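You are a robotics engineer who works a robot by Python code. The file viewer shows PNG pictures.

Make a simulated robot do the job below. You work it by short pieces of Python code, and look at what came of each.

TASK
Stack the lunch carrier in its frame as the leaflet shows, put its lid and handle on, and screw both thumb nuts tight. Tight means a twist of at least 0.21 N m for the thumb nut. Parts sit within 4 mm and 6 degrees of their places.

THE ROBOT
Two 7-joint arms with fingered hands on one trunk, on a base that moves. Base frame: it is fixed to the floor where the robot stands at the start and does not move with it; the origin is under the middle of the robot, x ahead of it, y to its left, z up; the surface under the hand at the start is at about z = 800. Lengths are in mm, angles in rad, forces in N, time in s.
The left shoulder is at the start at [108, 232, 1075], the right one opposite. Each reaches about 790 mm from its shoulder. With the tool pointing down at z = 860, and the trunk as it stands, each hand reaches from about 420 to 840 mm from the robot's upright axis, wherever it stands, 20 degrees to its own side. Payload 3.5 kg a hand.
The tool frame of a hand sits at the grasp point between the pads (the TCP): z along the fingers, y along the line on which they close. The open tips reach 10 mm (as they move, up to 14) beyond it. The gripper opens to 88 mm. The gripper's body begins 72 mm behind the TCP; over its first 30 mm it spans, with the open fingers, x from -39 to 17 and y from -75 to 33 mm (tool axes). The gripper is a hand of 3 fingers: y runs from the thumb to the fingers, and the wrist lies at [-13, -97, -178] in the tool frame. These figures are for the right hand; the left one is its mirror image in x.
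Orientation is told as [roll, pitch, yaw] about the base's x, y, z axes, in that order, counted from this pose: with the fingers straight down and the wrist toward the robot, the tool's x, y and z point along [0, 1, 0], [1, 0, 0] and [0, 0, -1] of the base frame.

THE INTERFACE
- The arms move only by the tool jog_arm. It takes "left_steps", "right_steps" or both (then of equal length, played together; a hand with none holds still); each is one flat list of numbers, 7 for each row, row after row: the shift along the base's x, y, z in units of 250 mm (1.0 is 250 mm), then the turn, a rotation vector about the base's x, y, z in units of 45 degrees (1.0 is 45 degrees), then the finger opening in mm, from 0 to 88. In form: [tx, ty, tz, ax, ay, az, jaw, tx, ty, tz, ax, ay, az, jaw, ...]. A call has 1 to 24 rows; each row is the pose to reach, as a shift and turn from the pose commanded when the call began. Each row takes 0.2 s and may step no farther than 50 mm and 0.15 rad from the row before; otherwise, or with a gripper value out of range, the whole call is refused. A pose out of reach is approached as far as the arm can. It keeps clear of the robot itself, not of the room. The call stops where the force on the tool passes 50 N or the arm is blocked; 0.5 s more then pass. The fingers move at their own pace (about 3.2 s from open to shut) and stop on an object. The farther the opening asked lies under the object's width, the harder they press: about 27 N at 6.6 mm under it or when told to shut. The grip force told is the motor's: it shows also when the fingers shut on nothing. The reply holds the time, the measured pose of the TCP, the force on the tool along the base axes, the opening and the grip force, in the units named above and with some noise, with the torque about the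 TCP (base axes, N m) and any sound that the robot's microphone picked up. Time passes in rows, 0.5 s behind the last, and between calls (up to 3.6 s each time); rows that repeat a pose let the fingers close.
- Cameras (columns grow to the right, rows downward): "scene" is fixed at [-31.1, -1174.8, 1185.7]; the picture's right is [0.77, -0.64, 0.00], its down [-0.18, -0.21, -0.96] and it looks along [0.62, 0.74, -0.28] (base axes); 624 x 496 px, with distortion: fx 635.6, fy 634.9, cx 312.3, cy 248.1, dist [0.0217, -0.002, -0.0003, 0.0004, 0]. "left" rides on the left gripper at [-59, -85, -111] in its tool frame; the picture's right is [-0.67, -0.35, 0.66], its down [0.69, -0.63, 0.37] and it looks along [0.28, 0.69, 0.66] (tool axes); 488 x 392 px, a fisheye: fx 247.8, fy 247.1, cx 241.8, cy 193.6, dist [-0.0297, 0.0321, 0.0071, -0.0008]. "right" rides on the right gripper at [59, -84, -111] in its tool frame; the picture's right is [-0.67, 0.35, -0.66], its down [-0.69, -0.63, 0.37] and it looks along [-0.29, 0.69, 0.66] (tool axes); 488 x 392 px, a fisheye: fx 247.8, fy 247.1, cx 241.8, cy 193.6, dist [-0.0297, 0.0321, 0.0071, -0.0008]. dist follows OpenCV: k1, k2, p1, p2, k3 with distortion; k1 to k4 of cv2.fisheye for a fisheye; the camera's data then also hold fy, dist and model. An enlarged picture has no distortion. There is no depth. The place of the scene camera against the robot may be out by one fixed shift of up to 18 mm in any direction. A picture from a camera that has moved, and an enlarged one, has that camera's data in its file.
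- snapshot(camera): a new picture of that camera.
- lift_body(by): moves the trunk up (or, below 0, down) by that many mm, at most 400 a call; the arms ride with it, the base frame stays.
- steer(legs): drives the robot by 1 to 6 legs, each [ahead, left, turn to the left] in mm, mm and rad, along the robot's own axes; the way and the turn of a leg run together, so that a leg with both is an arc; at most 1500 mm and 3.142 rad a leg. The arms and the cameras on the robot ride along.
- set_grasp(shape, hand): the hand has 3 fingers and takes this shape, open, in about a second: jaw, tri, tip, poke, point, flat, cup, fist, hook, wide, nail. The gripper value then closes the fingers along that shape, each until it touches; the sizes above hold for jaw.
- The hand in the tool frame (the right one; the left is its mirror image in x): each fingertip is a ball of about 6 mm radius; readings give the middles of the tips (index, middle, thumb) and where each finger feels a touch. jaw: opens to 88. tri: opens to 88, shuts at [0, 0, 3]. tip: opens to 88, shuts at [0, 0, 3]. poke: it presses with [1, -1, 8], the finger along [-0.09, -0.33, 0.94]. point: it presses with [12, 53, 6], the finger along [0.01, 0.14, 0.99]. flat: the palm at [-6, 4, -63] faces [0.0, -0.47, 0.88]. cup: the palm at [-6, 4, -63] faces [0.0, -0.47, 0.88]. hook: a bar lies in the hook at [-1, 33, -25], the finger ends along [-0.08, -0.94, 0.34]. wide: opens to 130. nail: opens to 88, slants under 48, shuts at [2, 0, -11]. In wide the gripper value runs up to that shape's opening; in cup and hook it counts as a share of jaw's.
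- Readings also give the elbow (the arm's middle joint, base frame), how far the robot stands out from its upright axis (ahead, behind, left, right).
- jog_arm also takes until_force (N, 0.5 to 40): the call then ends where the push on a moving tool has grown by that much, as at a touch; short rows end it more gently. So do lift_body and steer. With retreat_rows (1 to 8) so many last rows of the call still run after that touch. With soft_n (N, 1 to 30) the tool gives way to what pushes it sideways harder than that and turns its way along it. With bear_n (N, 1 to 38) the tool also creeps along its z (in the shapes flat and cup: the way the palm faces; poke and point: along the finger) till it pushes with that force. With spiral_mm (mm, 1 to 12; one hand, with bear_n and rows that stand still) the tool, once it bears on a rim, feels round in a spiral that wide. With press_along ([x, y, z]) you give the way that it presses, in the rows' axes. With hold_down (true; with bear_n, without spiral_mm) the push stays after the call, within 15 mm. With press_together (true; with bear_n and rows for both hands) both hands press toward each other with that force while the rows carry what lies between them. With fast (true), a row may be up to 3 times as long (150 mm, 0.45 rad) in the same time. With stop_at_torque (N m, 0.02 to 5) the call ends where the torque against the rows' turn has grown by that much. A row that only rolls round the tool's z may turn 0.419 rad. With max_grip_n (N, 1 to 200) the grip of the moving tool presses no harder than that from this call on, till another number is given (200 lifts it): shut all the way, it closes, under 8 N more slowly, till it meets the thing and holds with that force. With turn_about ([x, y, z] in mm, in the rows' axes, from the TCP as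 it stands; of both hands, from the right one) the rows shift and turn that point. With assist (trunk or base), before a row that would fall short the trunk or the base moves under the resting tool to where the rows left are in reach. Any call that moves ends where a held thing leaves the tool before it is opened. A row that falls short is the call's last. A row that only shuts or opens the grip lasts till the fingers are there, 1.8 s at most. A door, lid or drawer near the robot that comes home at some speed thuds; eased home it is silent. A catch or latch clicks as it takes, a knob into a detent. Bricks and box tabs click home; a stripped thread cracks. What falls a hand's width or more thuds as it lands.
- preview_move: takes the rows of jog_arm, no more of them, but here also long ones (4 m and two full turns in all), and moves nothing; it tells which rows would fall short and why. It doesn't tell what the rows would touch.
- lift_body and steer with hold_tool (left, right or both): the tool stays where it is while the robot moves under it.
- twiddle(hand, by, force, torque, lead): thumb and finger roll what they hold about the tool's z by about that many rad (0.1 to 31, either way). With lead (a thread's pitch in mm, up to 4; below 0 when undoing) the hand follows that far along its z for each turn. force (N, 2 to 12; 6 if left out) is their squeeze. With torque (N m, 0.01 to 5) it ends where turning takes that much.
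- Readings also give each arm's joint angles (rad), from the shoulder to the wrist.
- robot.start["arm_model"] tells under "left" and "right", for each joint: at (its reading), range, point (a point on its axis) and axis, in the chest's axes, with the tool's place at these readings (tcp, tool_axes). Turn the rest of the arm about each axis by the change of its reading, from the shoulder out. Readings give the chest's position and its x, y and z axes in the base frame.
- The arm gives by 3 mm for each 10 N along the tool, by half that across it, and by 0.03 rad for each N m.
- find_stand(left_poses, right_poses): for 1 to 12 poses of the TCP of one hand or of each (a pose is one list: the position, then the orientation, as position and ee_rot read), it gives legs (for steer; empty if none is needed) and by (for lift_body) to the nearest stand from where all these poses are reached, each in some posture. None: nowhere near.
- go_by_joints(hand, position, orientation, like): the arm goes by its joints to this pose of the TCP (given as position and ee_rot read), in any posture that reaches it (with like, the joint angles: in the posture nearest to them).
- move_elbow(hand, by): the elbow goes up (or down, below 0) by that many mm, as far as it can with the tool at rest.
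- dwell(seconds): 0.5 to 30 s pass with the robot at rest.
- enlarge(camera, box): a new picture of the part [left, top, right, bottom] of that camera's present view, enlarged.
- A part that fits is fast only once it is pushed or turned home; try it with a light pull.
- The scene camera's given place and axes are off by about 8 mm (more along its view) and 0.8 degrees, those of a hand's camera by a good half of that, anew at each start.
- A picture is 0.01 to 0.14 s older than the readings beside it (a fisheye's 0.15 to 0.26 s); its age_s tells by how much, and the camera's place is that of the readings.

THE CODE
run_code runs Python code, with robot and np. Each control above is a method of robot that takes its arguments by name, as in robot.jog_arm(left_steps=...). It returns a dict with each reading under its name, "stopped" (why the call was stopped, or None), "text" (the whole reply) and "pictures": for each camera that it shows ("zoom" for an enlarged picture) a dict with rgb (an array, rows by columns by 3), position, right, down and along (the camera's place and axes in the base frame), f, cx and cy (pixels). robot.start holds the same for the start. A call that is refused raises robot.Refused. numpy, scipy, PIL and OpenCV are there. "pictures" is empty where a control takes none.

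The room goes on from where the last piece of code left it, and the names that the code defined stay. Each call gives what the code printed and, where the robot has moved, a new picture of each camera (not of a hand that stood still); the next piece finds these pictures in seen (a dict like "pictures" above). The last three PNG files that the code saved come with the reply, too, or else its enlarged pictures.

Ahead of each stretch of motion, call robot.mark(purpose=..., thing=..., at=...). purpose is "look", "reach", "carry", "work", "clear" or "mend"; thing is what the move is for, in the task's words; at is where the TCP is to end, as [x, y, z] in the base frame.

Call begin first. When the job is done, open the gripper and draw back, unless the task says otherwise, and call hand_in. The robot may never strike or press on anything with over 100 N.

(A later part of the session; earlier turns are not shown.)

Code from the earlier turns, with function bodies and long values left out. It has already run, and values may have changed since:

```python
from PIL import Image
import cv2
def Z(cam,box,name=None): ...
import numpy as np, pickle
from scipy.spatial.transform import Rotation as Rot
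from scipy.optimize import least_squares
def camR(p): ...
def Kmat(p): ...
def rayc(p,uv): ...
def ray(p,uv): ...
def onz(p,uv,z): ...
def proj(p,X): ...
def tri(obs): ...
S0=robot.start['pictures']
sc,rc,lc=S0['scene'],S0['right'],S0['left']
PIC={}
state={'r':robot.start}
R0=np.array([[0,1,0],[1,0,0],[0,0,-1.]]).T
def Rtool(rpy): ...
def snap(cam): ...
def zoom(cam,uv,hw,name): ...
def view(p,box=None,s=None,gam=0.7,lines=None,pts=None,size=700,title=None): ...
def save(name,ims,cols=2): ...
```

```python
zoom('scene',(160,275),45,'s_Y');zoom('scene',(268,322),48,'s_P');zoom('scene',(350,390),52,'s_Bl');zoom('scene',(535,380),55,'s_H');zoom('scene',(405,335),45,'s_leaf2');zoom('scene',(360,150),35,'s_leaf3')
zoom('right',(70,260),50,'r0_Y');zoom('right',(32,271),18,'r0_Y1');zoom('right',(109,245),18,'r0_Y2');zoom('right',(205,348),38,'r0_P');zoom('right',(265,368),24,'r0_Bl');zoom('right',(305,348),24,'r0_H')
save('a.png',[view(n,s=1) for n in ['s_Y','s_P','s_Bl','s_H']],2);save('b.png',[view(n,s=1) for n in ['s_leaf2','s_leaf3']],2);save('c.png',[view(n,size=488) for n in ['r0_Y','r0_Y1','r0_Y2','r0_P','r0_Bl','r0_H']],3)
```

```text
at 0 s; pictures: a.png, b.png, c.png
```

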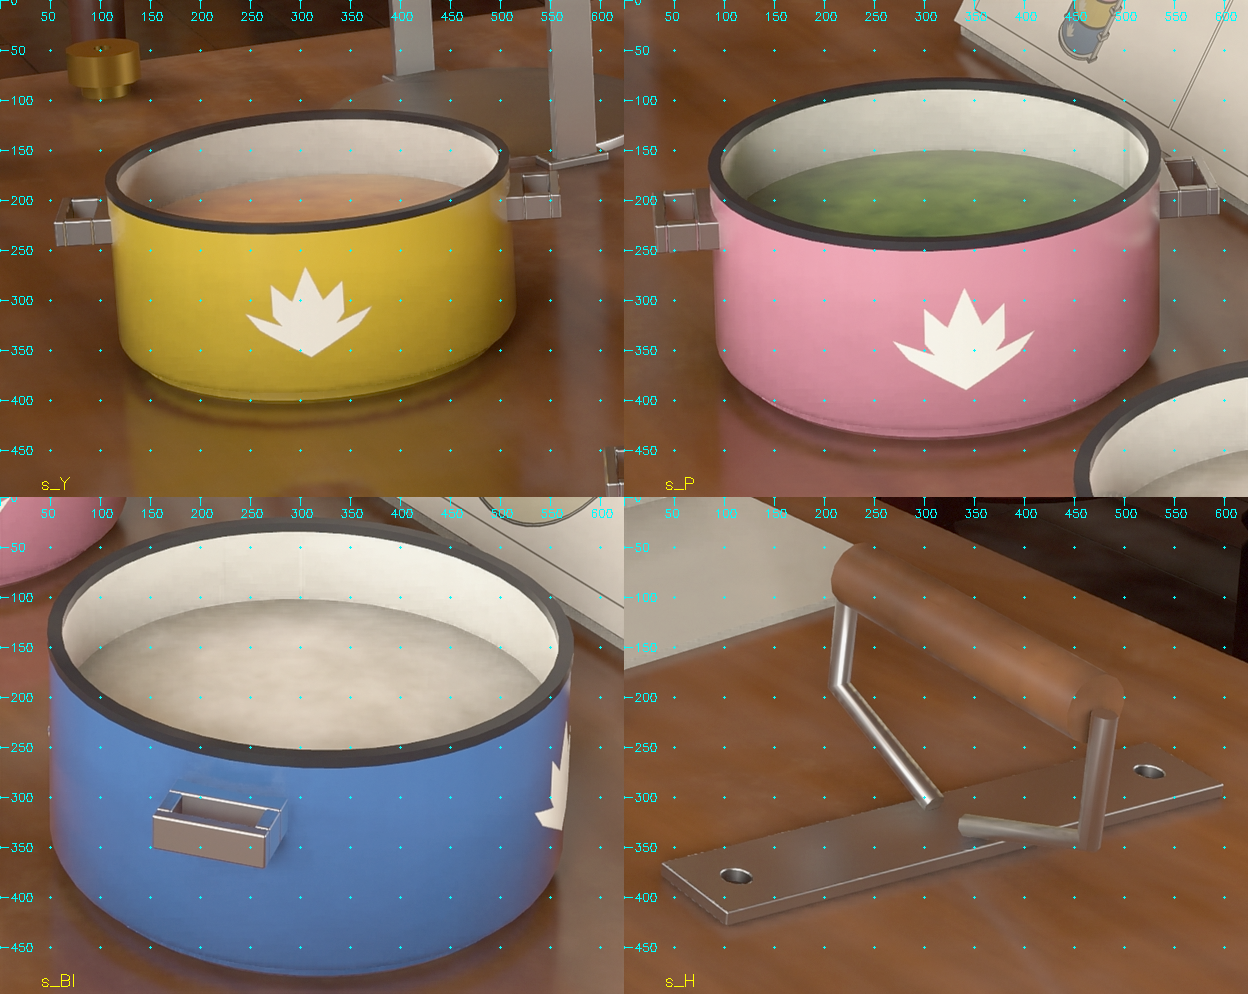

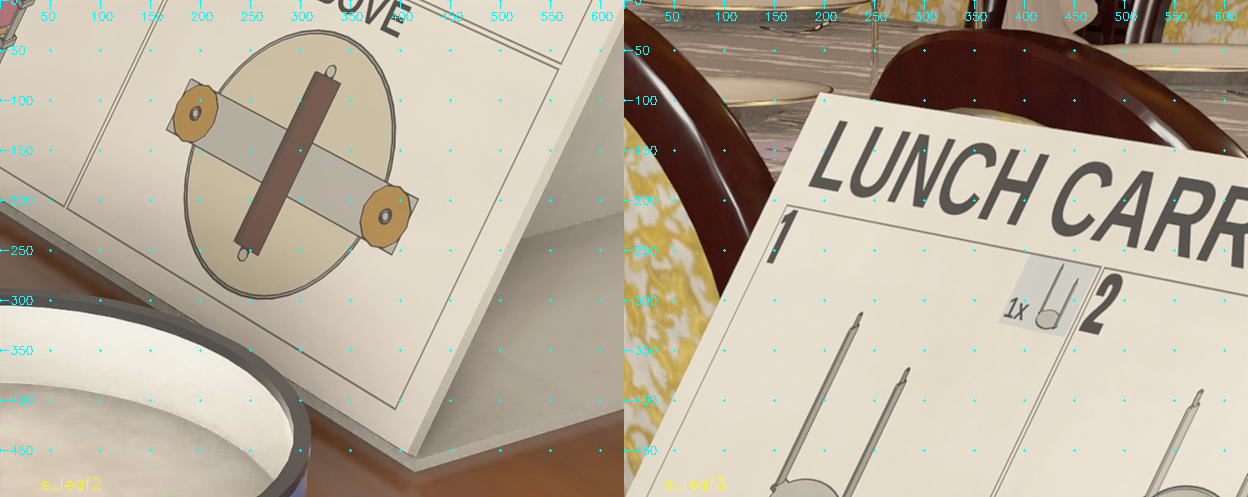

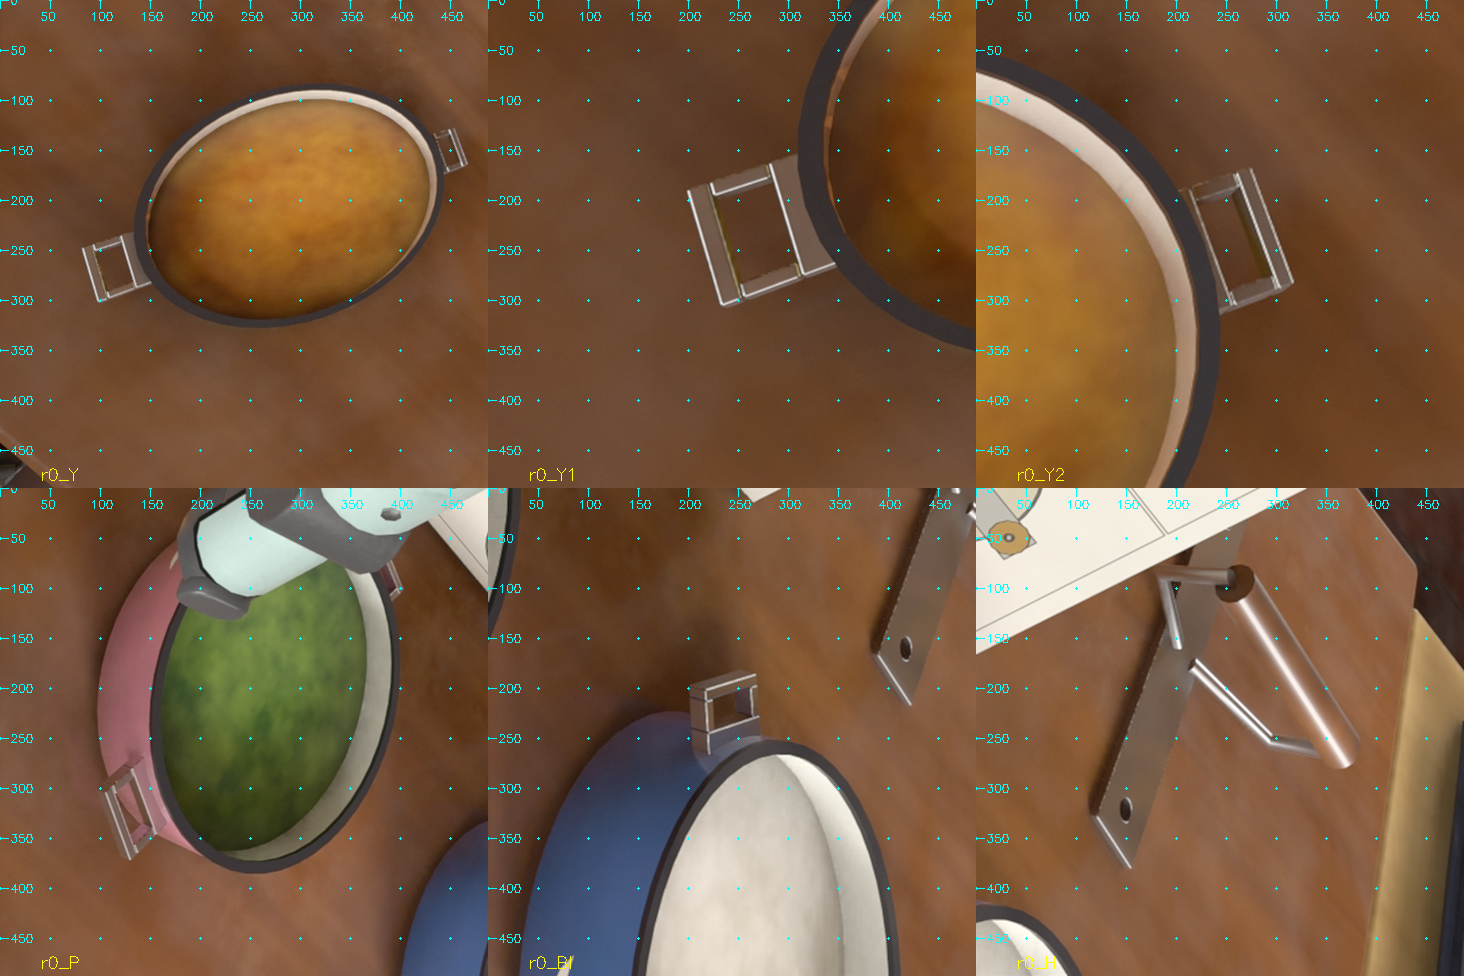

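```python
OBS={
'A':[('s_top',(203.2,147)),('l0_A',(207,230)),('r0_A',(264,222))],
'B':[('s_top',(414.5,198)),('l0_B',(213,222)),('r0_B',(279,220))],
'n1':[('s_nuts',(410,168)),('l0_n1',(215,233))],
'n2':[('s_nuts',(207,264.5)),('l0_n2',(213,225))],
'knob':[('s_lid',(330,64)),('l0_lid',(202,223)),('r0_lid',(291,224))],
'Lbl':[('s_lid',(280,397)),('r0_leaf',(143,212)),('l0_leaf',(279,435))],
'Ltl':[('s_leaf3',(163,205)),('r0_leaf3',(147,193)),('l0_leaf',(188,163))],
'Lbr':[('s_leaf2',(395,409)),('r0_leaf2',(216,393))],
'Li1':[('s_leaf2',(195.5,113.5)),('r0_leaf2',(133,140))],
'Li2':[('s_leaf2',(385,216)),('r0_leaf2',(257,292))],
'H1':[('s_H',(112,379)),('r0_H',(150,322))],
'tB1':[('s_base',(357.4,314.6)),('l0_base',(403,142)),('r0_base',(384,377))],
'tB2':[('s_base',(431.4,304)),('r0_base',(422,361))],
'Y1a':[('s_nuts',(349,394)),('r0_Y1',(235,305))],
'Y2a':[('s_Y',(560,196)),('r0_Y2',(317,283))],
}
COR={c:np.zeros(6) for c in ('scene','left','right')}
PN={}
def cor(p,C=None,pn=None):
    if isinstance(p,str): p=PIC[p]
    c=(C or COR)[p['cam']]
    e=(PN if pn is None else pn).get((p['cam'],p.get('t')))
    if e is not None: c=c+e
    R=camR(p);q=dict(p)
    q['position']=np.array(p['position'],float)+R@c[:3];R=R@Rot.from_rotvec(c[3:]).as_matrix()
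    q['right'],q['down'],q['along']=R.T;return q
EXTRA=[lambda P:[(P['A'][2]-P['B'][2])/0.1,(P['n1'][2]-P['n2'][2])/0.1,(P['Y1a'][2]-P['Y2a'][2])/0.2,(P['Lbl'][2]-P['Lbr'][2])/0.1,(P['Li1'][2]-P['Li2'][2])/0.1,(P['tB1'][2]-P['tB2'][2])/0.2]]
PT={}
def BA(verbose=True):
    names=list(OBS);cams=['scene','left','right']
    sts=sorted({(PIC[n]['cam'],PIC[n]['t']) for k in names for n,_ in OBS[k] if PIC[n]['cam']!='scene'})
    x0=np.r_[np.concatenate([COR[c] for c in cams]),np.concatenate([PT[k] if k in PT else tri([(cor(n),uv) for n,uv in OBS[k]])[0] for k in names]),np.zeros(6*len(sts))]
    O=[(i,n,rayc(PIC[n],uv)[0],camR(PIC[n]),np.array(PIC[n]['position'],float)) for i,k in enumerate(names) for n,uv in OBS[k]]
    ii=np.array([o[0] for o in O]);D=np.array([o[2] for o in O]);RR=np.array([o[3] for o in O]);PP=np.array([o[4] for o in O])
    ci=np.array([cams.index(PIC[o[1]]['cam']) for o in O]);si=np.array([sts.index((PIC[o[1]]['cam'],PIC[o[1]]['t'])) if PIC[o[1]]['cam']!='scene' else len(sts) for o in O])
    sg=np.array([1.2/PIC[o[1]]['f']*o[2][2]**1.5 for o in O])
    n=len(names)
    def f(x,raw=False):
        C=x[:18].reshape(3,6);P=x[18:18+3*n].reshape(-1,3);E=np.r_[x[18+3*n:].reshape(-1,6),np.zeros((1,6))]
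        c=C[ci]+E[si]
        v=np.einsum('nji,nj->ni',RR,P[ii]-PP)-c[:,:3];v=Rot.from_rotvec(-c[:,3:]).apply(v);L=np.linalg.norm(v,axis=1)
        e=v/L[:,None]-D
        if raw: return np.linalg.norm(e,axis=1)*L
        r=[(e/np.hypot(sg,0.1/L)[:,None]).ravel(),C[0]/[12,12,15,.012,.012,.012],C[1]/[3,3,4,.006,.006,.006],C[2]/[3,3,4,.006,.006,.006],(E[:-1]/[.2,.2,.2,.0007,.0007,.0007]).ravel()]
        PD=dict(zip(names,P))
        for g in EXTRA: r.append(np.array(g(PD)))
        return np.concatenate(r)
    s=least_squares(f,x0,x_scale='jac',loss='soft_l1',f_scale=2)
    cov=np.linalg.pinv(s.jac.T@s.jac);sd=np.sqrt(np.diag(cov))
    for i,c in enumerate(cams):
        COR[c]=s.x[6*i:6*i+6]
        print(c,COR[c][:3],np.degrees(COR[c][3:]),'sd',sd[6*i:6*i+3],np.degrees(sd[6*i+3:6*i+6]))
    for j,st in enumerate(sts): PN[st]=s.x[18+3*n+6*j:24+3*n+6*j]
    e=f(s.x,True)
    for i,k in enumerate(names):
        PT[k]=s.x[18+3*i:21+3*i]
        if verbose: print(k,PT[k],'sd',sd[18+3*i:21+3*i],'res',e[ii==i])
    print('cost',s.cost)
BA()
print(np.linalg.norm(PT['A']-PT['B']),np.degrees(np.arctan2(*(PT['A']-PT['B'])[1::-1])))
```

```text
scene [ 1.37 12.28 -7.9 ] [-0.    1.09  0.17] sd [ 6.05  5.15 11.27] [0.1  0.23 0.15]
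left [ 1.3  -0.06 -4.61] [-0.14  0.22 -0.2 ] sd [2.57 2.4  3.33] [0.2  0.18 0.18]
right [-0.62 -3.02  1.91] [0.15 0.11 0.1 ] sd [2.33 2.6  2.97] [0.19 0.17 0.16]
A [ 623.71   25.51 1009.7 ] sd [3.84 2.94 3.83] res [0.21 0.14 0.26]
B [ 612.06 -112.51 1009.69] sd [3.66 2.43 3.83] res [0.18 0.1  0.14]
n1 [524.03  90.13 810.63] sd [3.48 3.42 5.55] res [0.09 0.02]
n2 [435.22  30.29 810.63] sd [3.11 2.98 5.55] res [0.12 0.04]
knob [ 798.45 -123.08  828.26] sd [5.32 2.81 5.5 ] res [0.24 0.16 0.27]
Lbl [ 633.5  -310.59  804.45] sd [3.96 3.16 5.66] res [0.14 0.09 1.15]
Ltl [ 764.04 -335.66 1036.24] sd [4.88 3.48 3.76] res [0.12 0.12 1.08]
Lbr [ 557.24 -712.57  804.45] sd [4.02 6.66 5.66] res [0.04 0.12]
Li1 [ 595.71 -611.94  837.94] sd [4.   5.69 5.36] res [0.03 0.06]
Li2 [ 581.41 -687.08  837.94] sd [4.05 6.42 5.36] res [0.08 0.11]
H1 [ 542.66 -828.09  796.84] sd [4.24 7.82 5.75] res [0.01 0.02]
tB1 [ 601.35 -114.41  796.2 ] sd [3.76 2.52 5.71] res [0.25 0.74 1.03]
tB2 [ 623.99 -117.97  796.15] sd [3.93 2.58 5.71] res [0.23 0.31]
Y1a [ 377.97 -196.51  840.77] sd [2.92 2.44 5.28] res [0.03 0.01]
Y2a [ 509.68 -272.62  840.76] sd [3.22 2.78 5.28] res [0.16 0.07]
cost 11.682787471337923
138.5124491752688 85.17554847782613
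at 0 s; pictures: none, as the robot has not moved
```

```python
OBS['Lbl']=OBS['Lbl'][:2];OBS['Ltl']=OBS['Ltl'][:2]
EXTRA.append(lambda P:[(P['H1'][2]-803)/3])
BA()
zl=PT['Y1a'][2]
p=cor('r0_Y1');a=onz(p,[(201,190),(235,305),(224,195),(283,177),(311,263),(253,284)],zl);print(a)
print('outer w',np.linalg.norm(a[0]-a[1]),'slot',np.linalg.norm(a[2]-a[3]),np.linalg.norm(a[3]-a[4]))
p=cor('r0_Y2');b=onz(p,[(274,169),(317,283),(221,202),(264,186),(298,276),(255,292)],zl);print(b)
print('outer w',np.linalg.norm(b[0]-b[1]),'slot',np.linalg.norm(b[2]-b[3]),np.linalg.norm(b[3]-b[4]))
print('slot centres',np.linalg.norm(a[2:].mean(0)-b[2:].mean(0)),'outer',np.linalg.norm(a[:2].mean(0)-b[:2].mean(0)),'studs',np.linalg.norm(PT['A']-PT['B']))
cY=(a[2:].mean(0)+b[2:].mean(0))/2;d=b[2:].mean(0)-a[2:].mean(0);aY=np.arctan2(d[1],d[0]);print(cY,np.degrees(aY))
def circ(c,r,n=72):
    t=np.linspace(0,2*np.pi,n+1);return np.array(c)+r*np.c_[np.cos(t),np.sin(t),0*t]
def Rz(a): return Rot.from_euler('z',a).as_matrix()
TD=dict(R=60,Ri=56.5,h=8.5,so=72.2,si=63.8,sw=9.2,o=75,ow=12,H=56)
def tier_lines(c,R):
    # c: centre at the height of the lugs' top
    if np.ndim(R)==0: R=Rz(R)
    D=TD;L=[circ([0,0,D['h']],D['R']),circ([0,0,D['h']],D['Ri']),circ([0,0,D['h']-D['H']],D['R']-.5)]
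    for s in(1,-1):
        L.append(np.array([[s*D['si'],D['sw'],0],[s*D['so'],D['sw'],0],[s*D['so'],-D['sw'],0],[s*D['si'],-D['sw'],0],[s*D['si'],D['sw'],0]]))
        L.append(np.array([[s*59,D['ow'],0],[s*D['o'],D['ow'],0],[s*D['o'],-D['ow'],0],[s*59,-D['ow'],0]]))
    return [l@R.T+c for l in L]
def ov(n,L,**k): p=cor(n);return view(n,lines=[proj(p,l) for l in L],**k)
save('a.png',[ov('s_Y',tier_lines(cY,aY)),ov('r0_Y',tier_lines(cY,aY))])
```

```text
scene [-1.04  8.39  0.03] [0.   1.07 0.17] sd [5.48 2.97 8.01] [0.1  0.23 0.15]
left [ 1.47 -0.56 -6.54] [-0.07  0.25 -0.3 ] sd [2.61 2.27 2.92] [0.21 0.2  0.19]
right [-0.31 -3.71  0.97] [0.16 0.11 0.1 ] sd [2.33 2.6  2.76] [0.19 0.17 0.17]
A [ 621.7    24.07 1012.75] sd [3.24 2.71 2.16] res [0.25 0.05 0.16]
B [ 610.19 -113.01 1012.75] sd [3.12 2.49 2.16] res [0.23 0.04 0.1 ]
n1 [522.71  87.81 815.45] sd [3.3  2.93 2.84] res [0.09 0.02]
n2 [434.66  28.46 815.44] sd [3.15 2.7  2.84] res [0.11 0.04]
knob [ 794.99 -123.55  833.01] sd [4.03 2.86 2.77] res [0.08 0.28 0.36]
Lbl [ 631.3  -309.52  809.24] sd [3.39 2.85 2.73] res [0.09 0.08]
Ltl [ 760.97 -334.26 1038.96] sd [3.69 3.06 2.19] res [0.03 0.02]
Lbr [ 555.79 -708.16  809.25] sd [3.84 4.69 2.73] res [0.05 0.11]
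Li1 [ 593.95 -608.36  842.42] sd [3.66 4.14 2.59] res [0.02 0.05]
Li2 [ 579.77 -682.87  842.42] sd [3.79 4.55 2.59] res [0.07 0.1 ]
H1 [ 541.34 -822.72  801.69] sd [4.12 5.37 2.73] res [0.01 0.02]
tB1 [ 599.46 -115.03  801.13] sd [3.32 2.58 2.83] res [0.22 0.6  1.  ]
tB2 [ 621.91 -118.47  801.07] sd [3.39 2.62 2.84] res [0.25 0.32]
Y1a [ 377.96 -196.36  845.26] sd [3.01 2.46 2.64] res [0.04 0.01]
Y2a [ 508.59 -271.82  845.24] sd [3.09 2.61 2.63] res [0.18 0.07]
cost 9.280764873029202
[[ 390.21 -175.07  845.26]
 [ 377.94 -196.36  845.26]
 [ 391.23 -178.51  845.26]
 [ 398.01 -182.74  845.26]
 [ 388.67 -199.44  845.26]
 [ 381.83 -195.43  845.26]]
outer w 24.568926303946903 slot 7.998110784892575 19.132627913003116
[[ 520.75 -250.44  845.26]
 [ 508.52 -271.78  845.26]
 [ 510.08 -247.74  845.26]
 [ 517.09 -251.39  845.26]
 [ 507.51 -268.16  845.26]
 [ 500.69 -264.26  845.26]]
outer w 24.598645566593035 slot 7.905320648176217 19.317063195540733
slot centres 137.4080492575579 outer 150.76491910890707 studs 137.56823583097707
[ 449.39 -223.46  845.26] -30.074631177337796
at 0 s; pictures: a.png
```

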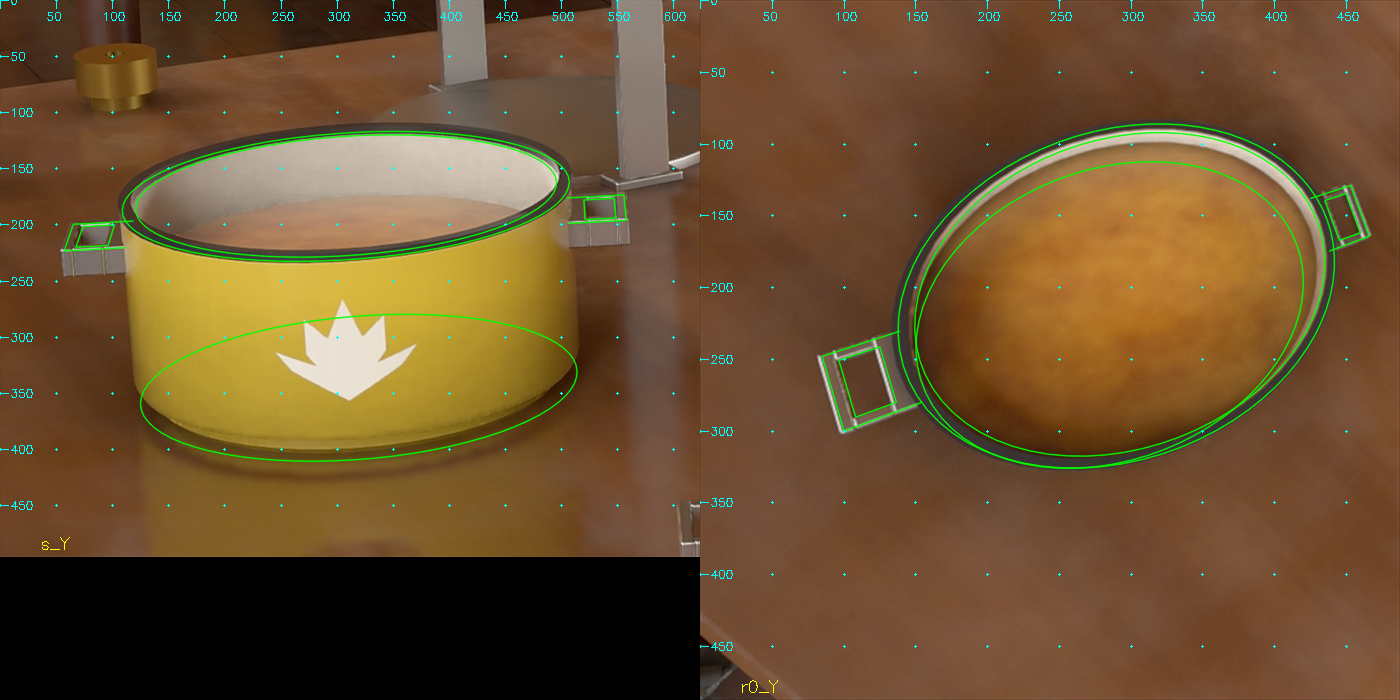

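```python
TD.update(R=60.5,Ri=57,h=10,so=72.7,si=64.7,sw=9.7,o=75.4,ow=12.3,H=54)
def fit_pose(pts,c0,a0,circles=(),zfix=None,tilt=False,pr=True):
    # pts: (pic, model point, uv); circles: (pic, radius, height, [uv...])
    cp={n:cor(n) for n in {q[0] for q in list(pts)+list(circles)}}
    def RR(x): return Rot.from_rotvec([x[4],x[5],0]).as_matrix()@Rz(x[3])
    def f(x):
        R=RR(x);r=[]
        for n,m,uv in pts:
            p=cp[n];d=ray(p,uv)[0];v=R@np.array(m,float)+x[:3]-p['position'];r+=list(v-d*(v@d))
        for n,rad,h,uvs in circles:
            p=cp[n];C=circ([0,0,h],rad,720)@R.T+x[:3]-p['position']
            for d in ray(p,uvs):
                w=C-np.outer(C@d,d);k=np.argmin(np.linalg.norm(w[:-1],axis=1));t=w[k+1]-w[(k-1)%720];nn=np.cross(t,d);r.append(w[k]@nn/np.linalg.norm(nn))
        if zfix is not None: r.append((x[2]-zfix)*5)
        w=2 if tilt else 1000
        return np.r_[r,x[4]*w,x[5]*w]
    s=least_squares(f,np.r_[c0,a0,0,0],x_scale=[1,1,1,.01,.01,.01],diff_step=None)
    if pr: print('fit',s.x[:3],'yaw,tilts',np.degrees(s.x[3:]),'rms %.2f max %.2f'%(np.sqrt(np.mean(s.fun**2)),np.abs(s.fun).max()))
    return s.x[:3],RR(s.x),s.x[3]
o,w=TD['o'],TD['ow']
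cP,RP,aP=fit_pose([('s_P',(-o,-w,0),(31,226)),('s_P',(o,-w,0),(595,188)),('r0_P',(-o,-w,0),(133,371))],[460,-510,zl],-.4,zfix=zl)
cB,RB,aB=fit_pose([('s_Bl',(-o,w,0),(153,320)),('s_Bl',(-o,-w,0),(264,339)),('r0_Bl',(o,w,0),(218,200)),('r0_Bl',(o,-w,0),(268,186))],[420,-715,zl],.5,circles=[('s_Bl',60.5,10,[(47,137),(574,139),(300,19)])],zfix=zl)
save('a.png',[ov('s_P',tier_lines(cP,aP),size=600),ov('r0_P',tier_lines(cP,aP),size=500),ov('s_Bl',tier_lines(cB,aB),size=600),ov('r0_Bl',tier_lines(cB,aB),size=500)])
cF=(PT['A']+PT['B'])/2;d=PT['A']-PT['B'];aF=np.arctan2(d[1],d[0]);print(cF,np.degrees(aF))
def fs(**k):
    r=robot.find_stand(**k);print(r['text'] if r else r)
P_=lambda c,z,a:[float(c[0]),float(c[1]),float(z),0,0,float(a)]
fs(right_poses=[P_(cB,835,aB-np.pi/2),P_(cF,835,aF-np.pi/2),P_(cF,1030,aF-np.pi/2)])
fs(right_poses=[P_(cY,835,aY+np.pi/2)]);fs(right_poses=[P_(cY,835,aY-np.pi/2)])
fs(right_poses=[P_(cP,835,aP+np.pi/2)]);fs(right_poses=[P_(cP,835,aP-np.pi/2)])
fs(right_poses=[P_(PT['knob'],825,0.3)]);fs(left_poses=[P_(PT['knob'],825,-0.8)])
h2=onz(cor('s_H'),(525,274),PT['H1'][2]);cH=(PT['H1']+h2)/2;d=h2-PT['H1'];aH=np.arctan2(d[1],d[0]);print(cH,np.degrees(aH),np.linalg.norm(d))
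fs(right_poses=[P_(cH,855,aH)]);fs(right_poses=[P_(cH,855,aH),P_(cF,1080,aF)])
```

```text
fit [ 464.51 -508.57  845.28] yaw,tilts [-30.02   0.     0.  ] rms 0.24 max 0.43
fit [ 419.5  -718.04  845.29] yaw,tilts [29.55  0.   -0.  ] rms 0.32 max 0.97
[ 615.94  -44.47 1012.75] 85.20111834932263
legs: []
by: 0.0
legs: []
by: 0.0
legs: []
by: 0.0
legs: []
by: -100.0
legs: []
by: 0.0
legs: [[150.0, 0.0, 0.0]]
by: 0.0
legs: [[150.0, -75.0, 0.0]]
by: -100.0
[ 606.99 -843.33  801.69] -17.42725801703286 137.6328287138386
legs: [[150.0, -225.0, 0.0]]
by: 0.0
legs: [[150.0, -225.0, 0.0], [0.0, 0.0, 0.262]]
by: 0.0
at 0 s; pictures: scene, a.png
```

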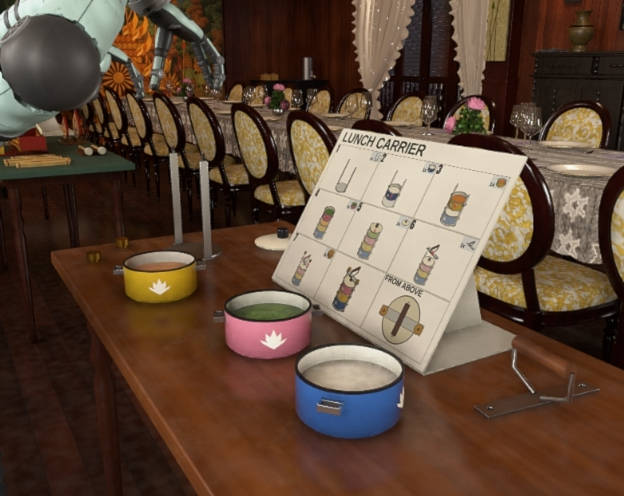

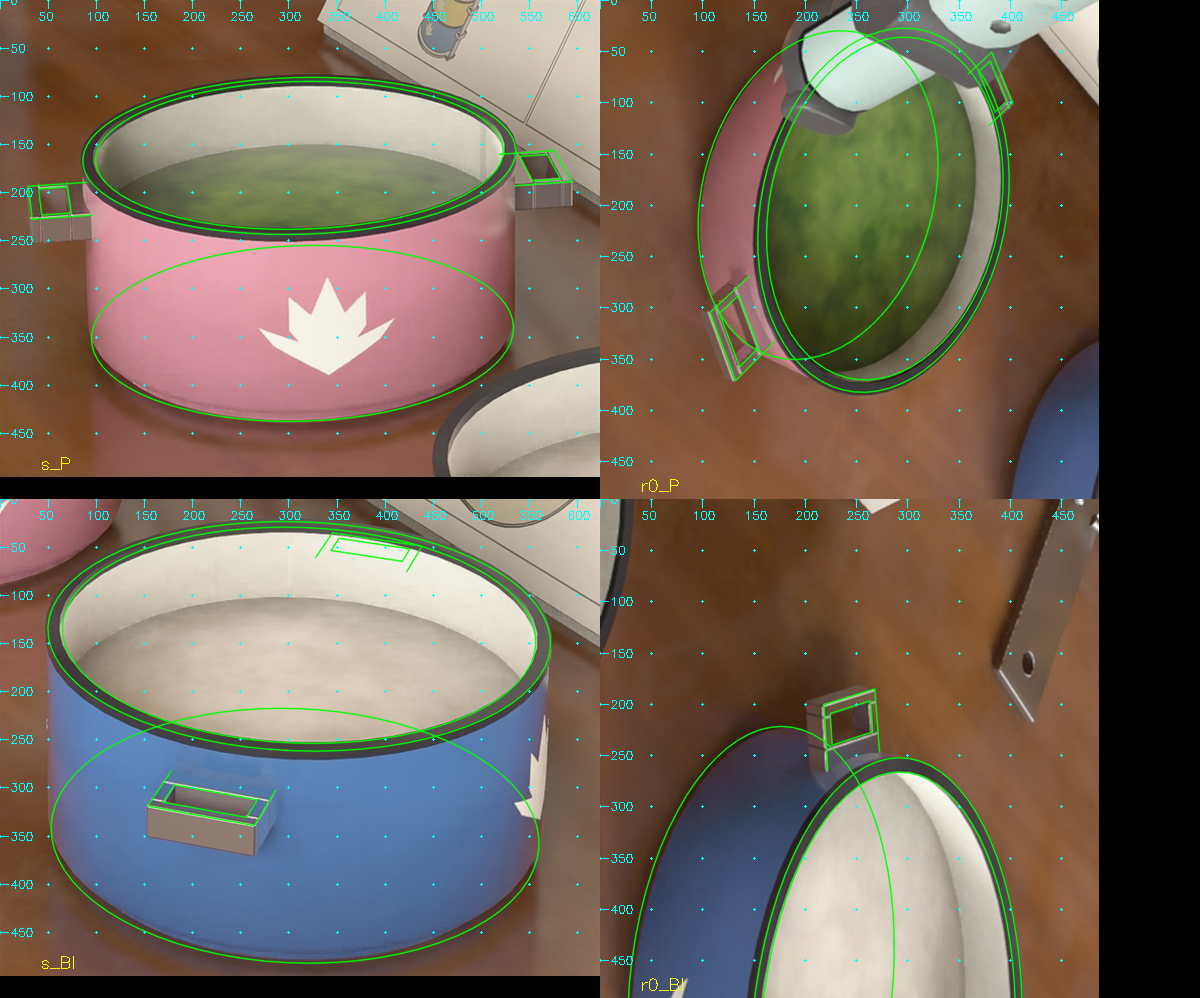

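```python
from scipy.spatial.transform import Slerp
from scipy.ndimage import gaussian_filter1d
def meas(h): r=state['r'];return np.array(r[h+'_position'],float),Rot.from_euler('xyz',r[h+'_ee_rot'])
CMD={h:[*meas(h),88.] for h in('left','right')}
def asrot(o):
    if isinstance(o,Rot): return o
    return Rot.from_euler('xyz',[0,0,o] if np.ndim(o)==0 else o)
def path(h,wps,v=40,w=0.13,n=None,blend=25,start=None,ease=True):
    p0,r0,j0=start or CMD[h]
    P=[p0];Q=[r0];J=[j0]
    for p,o,j in wps:
        P.append(np.array(p,float) if p is not None else P[-1]);Q.append(asrot(o) if o is not None else Q[-1]);J.append(j if j is not None else J[-1])
    P=np.array(P);seg=[max(np.linalg.norm(P[i+1]-P[i])/v,(Q[i+1]*Q[i].inv()).magnitude()/w,1e-3) for i in range(len(P)-1)]
    T=np.r_[0,np.cumsum(seg)];N=801;t=np.linspace(0,T[-1],N)
    X=np.array([np.interp(t,T,P[:,k]) for k in range(3)]+[np.interp(t,T,J)]).T
    RV=(Slerp(T,Rot.concatenate(Q))(np.clip(t,0,T[-1]))*r0.inv()).as_rotvec()
    X=np.c_[X,RV]
    if len(wps)>1 and blend:
        Xe=np.r_[2*X[0]-X[:0:-1],X,2*X[-1]-X[-2::-1]];X=gaussian_filter1d(Xe,blend/v/T[-1]*N,axis=0)[N-1:2*N-1]
    if n is None: n=int(np.ceil(T[-1]+(1.7 if ease else 0)))
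    sp=np.minimum(1,np.minimum(np.arange(1,n+1),np.arange(n,0,-1))/2.6) if ease else np.ones(n)
    s=np.cumsum(sp)/sp.sum()*T[-1]
    Y=np.array([np.interp(s,t,X[:,k]) for k in range(7)]).T
    return [(y[:3],Rot.from_rotvec(y[4:])*r0,float(np.clip(y[3],min(J),max(J)))) for y in Y]
def rows(h,L):
    p0,r0,_=CMD[h]
    return [float(x) for p,r,j in L for x in [*((p-p0)/250),*((r*r0.inv()).as_rotvec()/(np.pi/4)),j]]
def rep(r,hands=('left','right')):
    state['r']=r
    print('t',r['time_s'],'stopped:',r['stopped'])
    for h in hands: print(' ',h,r[h+'_position'],r[h+'_ee_rot'],'F',r[h+'_ft_force'],'T',r[h+'_ft_torque'],'gap',r[h+'_finger_gap'],'grip',r[h+'_grasp_force'],'elbow',r[h+'_elbow'],'cmd',CMD[h][0])
    known=set(robot.start.keys())
    for k in r:
        if k not in known: print('  ',k,':',r[k])
def run(left=None,right=None,**k):
    Ls={h:L for h,L in(('left',left),('right',right)) if L}
    n=max(len(L) for L in Ls.values())
    Ls={h:L+[L[-1]]*(n-len(L)) for h,L in Ls.items()}
    r=robot.jog_arm(**{h+'_steps':rows(h,L) for h,L in Ls.items()},**k)
    state['r']=r
    for h,L in Ls.items():
        CMD[h]=list(L[-1])
        if r['stopped'] or 'bear_n' in k or 'soft_n' in k or np.linalg.norm(meas(h)[0]-CMD[h][0])>5: CMD[h]=[*meas(h),L[-1][2]]
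    rep(r,list(Ls));return r
def prev(left=None,right=None):
    r=robot.preview_move(**{h+'_steps':rows(h,[(np.array(p,float),asrot(o),j) for p,o,j in L]) for h,L in(('left',left),('right',right)) if L});print(r['text']);return r
V=lambda c,z:np.array([c[0],c[1],z],float)
yB=aB-np.pi/2;yF=aF-np.pi/2
r=prev(right=[(V(cB,950),yB,88),(V(cB,830),yB,88),(V(cB,950),yB,88),([480,-400,1000],-0.5,88),(V(cF,1060),yF,88),(V(cF,835),yF,88),(V(cF,1060),yF,88),(V(cY,950),aY+np.pi/2,88),(V(cY,830),aY+np.pi/2,88),(V(cY,1000),aY+np.pi/2,88),(V(cF,1060),yF,88),(V(cP,950),aP+np.pi/2,88),(V(cP,830),aP+np.pi/2,88)])
print(r.keys())
```

```text
right hand would fall short: row 8, 9, 10, 11, 12, 13 (row 8: joint 7 at its end (1 is at the shoulder); short by 77.0 mm and 0.314 rad; another posture of the arm reaches the last pose; with assist the robot looks for a place from which the rows are in reach)
right fingertips at the last pose, as now bent (base frame): [[483.0, -463.0, 831.0], [496.0, -469.0, 830.0], [438.0, -551.0, 832.0]]
dict_keys(['stopped', 'text', 'right hand would fall short', 'right fingertips at the last pose, as now bent (base frame)', 'pictures'])
at 0 s; pictures: scene
```

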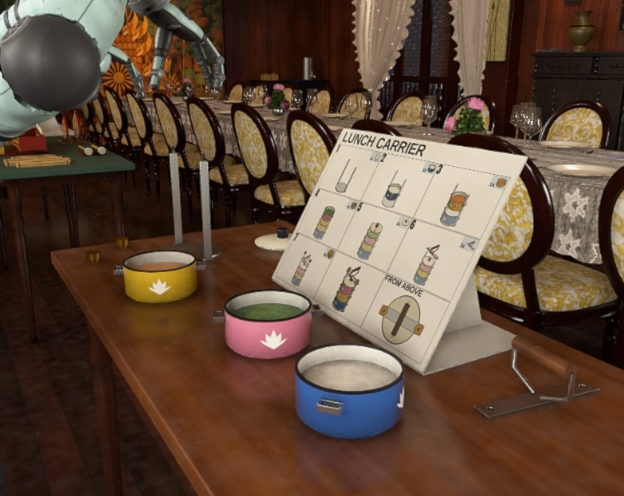

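```python
AM=robot.start['arm_model']
def rod(a,t):
    K=np.array([[0,-a[2],a[1]],[a[2],0,-a[0]],[-a[1],a[0],0]]);return np.eye(3)+np.sin(t)*K+(1-np.cos(t))*K@K
AMn={h:dict(at=np.array(m['at']),pt=np.array(m['point']),ax=np.array(m['axis'])/np.linalg.norm(m['axis'],axis=1)[:,None],tcp=np.array(m['tcp']),TA=np.array(m['tool_axes']).T,rg=np.array(m['range'])) for h,m in AM.items()}
def chest(): r=state['r'];return np.array(r['chest position']),np.array(r['chest axes']).T
def FK(h,q,ch=None):
    m=AMn[h];t,R=ch or chest();pts=[];axs=[]
    for i in range(7):
        pts.append(R@m['pt'][i]+t);axs.append(R@m['ax'][i])
        Ri=rod(m['ax'][i],q[i]-m['at'][i]);t=t+R@(m['pt'][i]-Ri@m['pt'][i]);R=R@Ri
    return R@m['tcp']+t,R@m['TA'],np.array(pts),np.array(axs)
def IK(h,p,o,q0,ch=None,it=60):
    Rt=asrot(o).as_matrix()@R0;q=np.array(q0,float);rg=AMn[h]['rg']
    for _ in range(it):
        x,R,P,A=FK(h,q,ch);e=np.r_[(p-x)/300,Rot.from_matrix(Rt@R.T).as_rotvec()]
        if np.linalg.norm(e)<1e-3: return q,True
        J=np.r_[np.cross(A,x-P).T/300,A.T]
        for k in range(2):
            dq=J.T@np.linalg.solve(J@J.T+1e-3*np.eye(6),e)
            bad=((q<=rg[:,0])&(dq<0))|((q>=rg[:,1])&(dq>0))
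            if not bad.any(): break
            J[:,bad]=0
        q=np.clip(q+dq*min(1,.4/np.abs(dq).max()),rg[:,0],rg[:,1])
    return q,False
for h in('left','right'):
    x,R,P,A=FK(h,state['r'][h+'_joint angles']);print(h,x,state['r'][h+'_position']);print(P)
rng=np.random.default_rng(0)
def explore(h,p,o,n=60,ch=None):
    rg=AMn[h]['rg'];S=[]
    for _ in range(n):
        q,ok=IK(h,np.array(p,float),o,rng.uniform(rg[:,0],rg[:,1]),ch)
        if ok: S.append((np.min(np.minimum(q-rg[:,0],rg[:,1]-q)),q))
    best={}
    for m,q in sorted(S,key=lambda s:-s[0]):
        best.setdefault(tuple(np.sign(q[4:7])),(m,q))
    for k,(m,q) in best.items(): P=FK(h,q,ch)[2];print('   margin %.2f'%m,q,'elbow',P[3],'wr',P[5])
for nm,p,o in [('blue',V(cB,830),yB),('frameTop',V(cF,1030),yF),('frameLow',V(cF,835),yF),('yellow',V(cY,830),aY+np.pi/2),('pink',V(cP,830),aP+np.pi/2),('yellow-',V(cY,830),aY-np.pi/2),('pink-',V(cP,830),aP-np.pi/2)]:
    print(nm);explore('right',p,o)
```

```text
left [ 537.44   87.27 1115.99] [541.5, 86.1, 1113.1]
[[  85.7   173.81 1051.34]
 [ 109.63  232.39 1074.36]
 [ 181.23  277.09 1106.67]
 [ 358.45  356.65 1193.36]
 [ 401.24  280.86 1233.73]
 [ 440.13  100.07 1293.52]
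 [ 473.38  100.06 1249.72]]
right [ 467.65 -303.3  1148.72] [470.8, -304.1, 1145.0]
[[  85.68 -172.19 1051.38]
 [ 110.3  -231.81 1071.01]
 [ 133.12 -315.16 1097.38]
 [ 206.05 -498.39 1177.24]
 [ 268.36 -453.79 1235.02]
 [ 370.37 -315.85 1326.27]
 [ 403.5  -315.87 1282.48]]
blue
   margin 1.11 [-0.05  1.37  0.39  1.39  1.29 -1.39  1.27] elbow [  92.44 -537.39  998.78] wr [ 360.68 -639.88 1007.79]
   margin 0.95 [ 1.13  0.55  1.52  1.44 -0.07 -1.68  0.05] elbow [ 334.45 -370.43  911.5 ] wr [ 360.58 -639.84 1007.79]
   margin 0.76 [-0.39  1.81  0.15  1.36 -2.08  0.89 -2.25] elbow [ 115.1  -533.81 1112.76] wr [ 360.56 -639.96 1007.81]
   margin 0.74 [1.45 0.59 1.83 1.44 1.88 1.39 2.02] elbow [ 376.43 -353.83  986.49] wr [ 360.65 -639.9  1007.74]
   margin 0.18 [ 2.02  0.92  2.38  1.41 -1.21 -0.64 -0.95] elbow [ 355.4  -390.5  1150.09] wr [ 360.69 -639.97 1007.75]
frameTop
   margin 0.82 [ 2.14  0.8  -1.46  1.51  1.85 -1.66  1.8 ] elbow [ 379.27 -299.97 1193.14] wr [ 518.29  -48.98 1207.73]
   margin 0.61 [ 2.36  0.79 -1.79  1.51 -1.98  1.38 -2.21] elbow [ 356.99 -284.29 1241.46] wr [ 518.31  -48.98 1207.75]
   margin 0.05 [ 1.51 -0.11  0.12  1.49  1.59  2.81  2.18] elbow [ 373.52 -120.01  969.97] wr [ 518.25  -49.   1207.77]
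frameLow
   margin 0.92 [ 1.33  0.53 -0.87  1.59  1.18 -1.94  1.79] elbow [ 383.57 -295.04  950.81] wr [ 518.28  -48.96 1012.75]
   margin 0.38 [ 1.9   0.7  -1.69  1.6  -2.48  1.34 -1.91] elbow [ 403.75 -293.52 1111.07] wr [ 518.15  -49.   1012.81]
   margin 0.20 [ 1.02 -0.15 -0.06  1.57  2.12  2.09  2.81] elbow [ 303.86 -145.27  847.62] wr [ 518.31  -49.05 1012.83]
   margin 0.00 [ 1.23  0.42 -0.7   1.58  2.86  2.04 -2.8 ] elbow [ 371.26 -276.58  917.29] wr [ 518.3   -48.99 1012.75]
yellow
   margin 0.35 [ 0.51  0.87 -0.03  2.16 -2.43  1.82  2.27] elbow [ 203.56 -455.34  869.49] wr [ 411.77 -313.68 1007.74]
   margin 0.35 [ 0.52  0.76  0.04  2.16  1.89 -1.99  0.32] elbow [ 205.91 -431.52  845.65] wr [ 411.76 -313.66 1007.74]
   margin 0.24 [-0.87  2.33  0.76  2.06  2.33 -0.35 -0.53] elbow [ 236.47 -462.82 1179.67] wr [ 411.76 -313.66 1007.75]
   margin 0.02 [-0.59  2.54  0.36  2.08 -2.82 -0.24 -1.6 ] elbow [ 254.99 -413.9  1226.56] wr [ 411.74 -313.6  1007.68]
   margin 0.02 [ 2.03 -0.38  2.14  2.19  1.17  2.48 -0.26] elbow [ 343.08  -39.05 1056.81] wr [ 411.75 -313.66 1007.75]
   margin 0.01 [0.58 0.31 0.29 2.17 2.85 2.79 1.35] elbow [ 224.68 -319.95  789.64] wr [ 411.68 -313.69 1007.65]
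pink
   margin 0.90 [ 0.41  1.67 -0.4   1.36 -1.15  1.35  1.37] elbow [ 153.92 -534.98 1070.22] wr [ 426.97 -598.81 1007.75]
   margin 0.52 [ 0.35  1.2   0.27  1.36  2.35 -1.93 -0.54] elbow [ 157.75 -516.9   949.8 ] wr [ 426.97 -598.8  1007.75]
   margin 0.29 [ 1.73  0.55  2.04  1.39 -0.2  -2.58 -1.54] elbow [ 400.71 -316.71 1055.46] wr [ 426.96 -598.79 1007.77]
   margin 0.18 [-0.83  2.39  0.04  1.26  0.06  1.22  0.71] elbow [ 237.73 -463.64 1176.44] wr [ 426.96 -598.8  1007.75]
   margin 0.07 [ 0.6   0.81  0.69  1.38  2.38 -2.79  0.  ] elbow [ 218.3  -452.44  875.17] wr [ 426.97 -598.8  1007.75]
   margin 0.00 [ 1.65  0.5   1.94  1.39  0.73  2.86 -0.7 ] elbow [ 399.41 -313.61 1029.13] wr [ 426.95 -598.78 1007.75]
yellow-
   margin 0.64 [ 1.94  0.97 -1.84  1.87 -2.06  2.14 -0.58] elbow [ 374.4 -363.8 1137. ] wr [ 487.01 -133.27 1007.75]
   margin 0.23 [ 1.77  0.99 -1.61  1.87  2.64 -2.39 -2.04] elbow [ 372.57 -380.11 1100.  ] wr [ 486.98 -133.26 1007.75]
pink-
   margin 0.51 [ 1.8   1.54 -1.92  1.67 -2.35  1.98 -1.22] elbow [ 254.47 -490.15 1134.75] wr [ 501.98 -418.29 1007.83]
   margin 0.48 [ 1.1   0.08  0.97  1.66 -0.42 -2.33  1.77] elbow [ 337.61 -232.43  862.95] wr [ 502.01 -418.3  1007.72]
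   margin 0.44 [ 1.91  0.04  2.07  1.66  0.75  1.12 -2.44] elbow [ 402.75 -154.67 1063.98] wr [ 502.02 -418.33 1007.75]
   margin 0.05 [ 0.87  1.4  -0.63  1.65  2.31 -2.81 -2.61] elbow [ 230.   -509.76 1021.53] wr [ 501.98 -418.23 1007.84]
   margin 0.01 [-0.85  2.56  0.42  1.5   2.31 -1.51  2.91] elbow [ 278.53 -419.48 1188.32] wr [ 501.99 -418.31 1007.75]
   margin 0.00 [0.98 0.18 0.8  1.65 0.91 2.65 3.  ] elbow [ 319.28 -267.61  845.17] wr [ 502.02 -418.33 1007.74]
at 0 s; pictures: none, as the robot has not moved
```

```python
yY=aY-np.pi/2;yP=aP-np.pi/2
r=prev(right=[(V(cB,950),yB,88),(V(cB,826),yB,88),(V(cB,950),yB,88),([480,-400,1000],-0.5,88),(V(cF,1050),yF,88),(V(cF,830),yF,88),(V(cF,1050),yF,88),(V(cY,1000),-1.4,88),(V(cY,920),yY,88),(V(cY,826),yY,88),(V(cY,950),yY,88),(V(cF,1050),yF,88),(V(cF,880),yF,88),(V(cF,1050),yF,88),(V(cP,950),yP,88),(V(cP,826),yP,88),(V(cP,950),yP,88),(V(cF,1050),yF,88),(V(cF,930),yF,88)])
for nm,p,o in [('n1',V(PT['n1'],812),0),('n1',V(PT['n1'],812),-.8),('n2',V(PT['n2'],812),0),('n2',V(PT['n2'],812),-.8),('A',V(PT['A'],1020),0),('A',V(PT['A'],1020),-.8),('A',V(PT['A'],1020),-1.57),('B',V(PT['B'],1020),0),('H',V(cF,1060),aF-np.pi),('lid',V(PT['knob'],828),-.5)]:
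    print(nm,o);explore('left',p,o,30)
print('right')
for nm,p,o in [('lid',V(PT['knob'],828),0),('H+',V(cF,1060),aF),('H-',V(cF,1060),aF-np.pi),('B',V(PT['B'],1020),0),('n2',V(PT['n2'],812),0.3),('Hp',V(cH,855),aH),('Hp90',V(cH,855),aH-np.pi/2)]:
    print(nm,o);explore('right',p,o,30)
```

```text
Traceback (most recent call last):
  File "code15", line 3, in <module>
    r=prev(right=[(V(cB,950),yB,88),(V(cB,826),yB,88),(V(cB,950),yB,88),([480,-400,1000],-0.5,88),(V(cF,1050),yF,88),(V(cF,830),yF,88),(V(cF,1050),yF,88),(V(cY,1000),-1.4,88),(V(cY,920),yY,88),(V(cY,826),yY,88),(V(cY,950),yY,88),(V(cF,1050),yF,88),(V(cF,880),yF,88),(V(cF,1050),yF,88),(V(cP,950),yP,88),(V(cP,826),yP,88),(V(cP,950),yP,88),(V(cF,1050),yF,88),(V(cF,930),yF,88)])
  File "code13", line 47, in prev
    r=robot.preview_move(**{h+'_steps':rows(h,[(np.array(p,float),asrot(o),j) for p,o,j in L]) for h,L in(('left',left),('right',right)) if L});print(r['text']);return r
Refused: row 18 goes too far
at 0 s; pictures: scene
```

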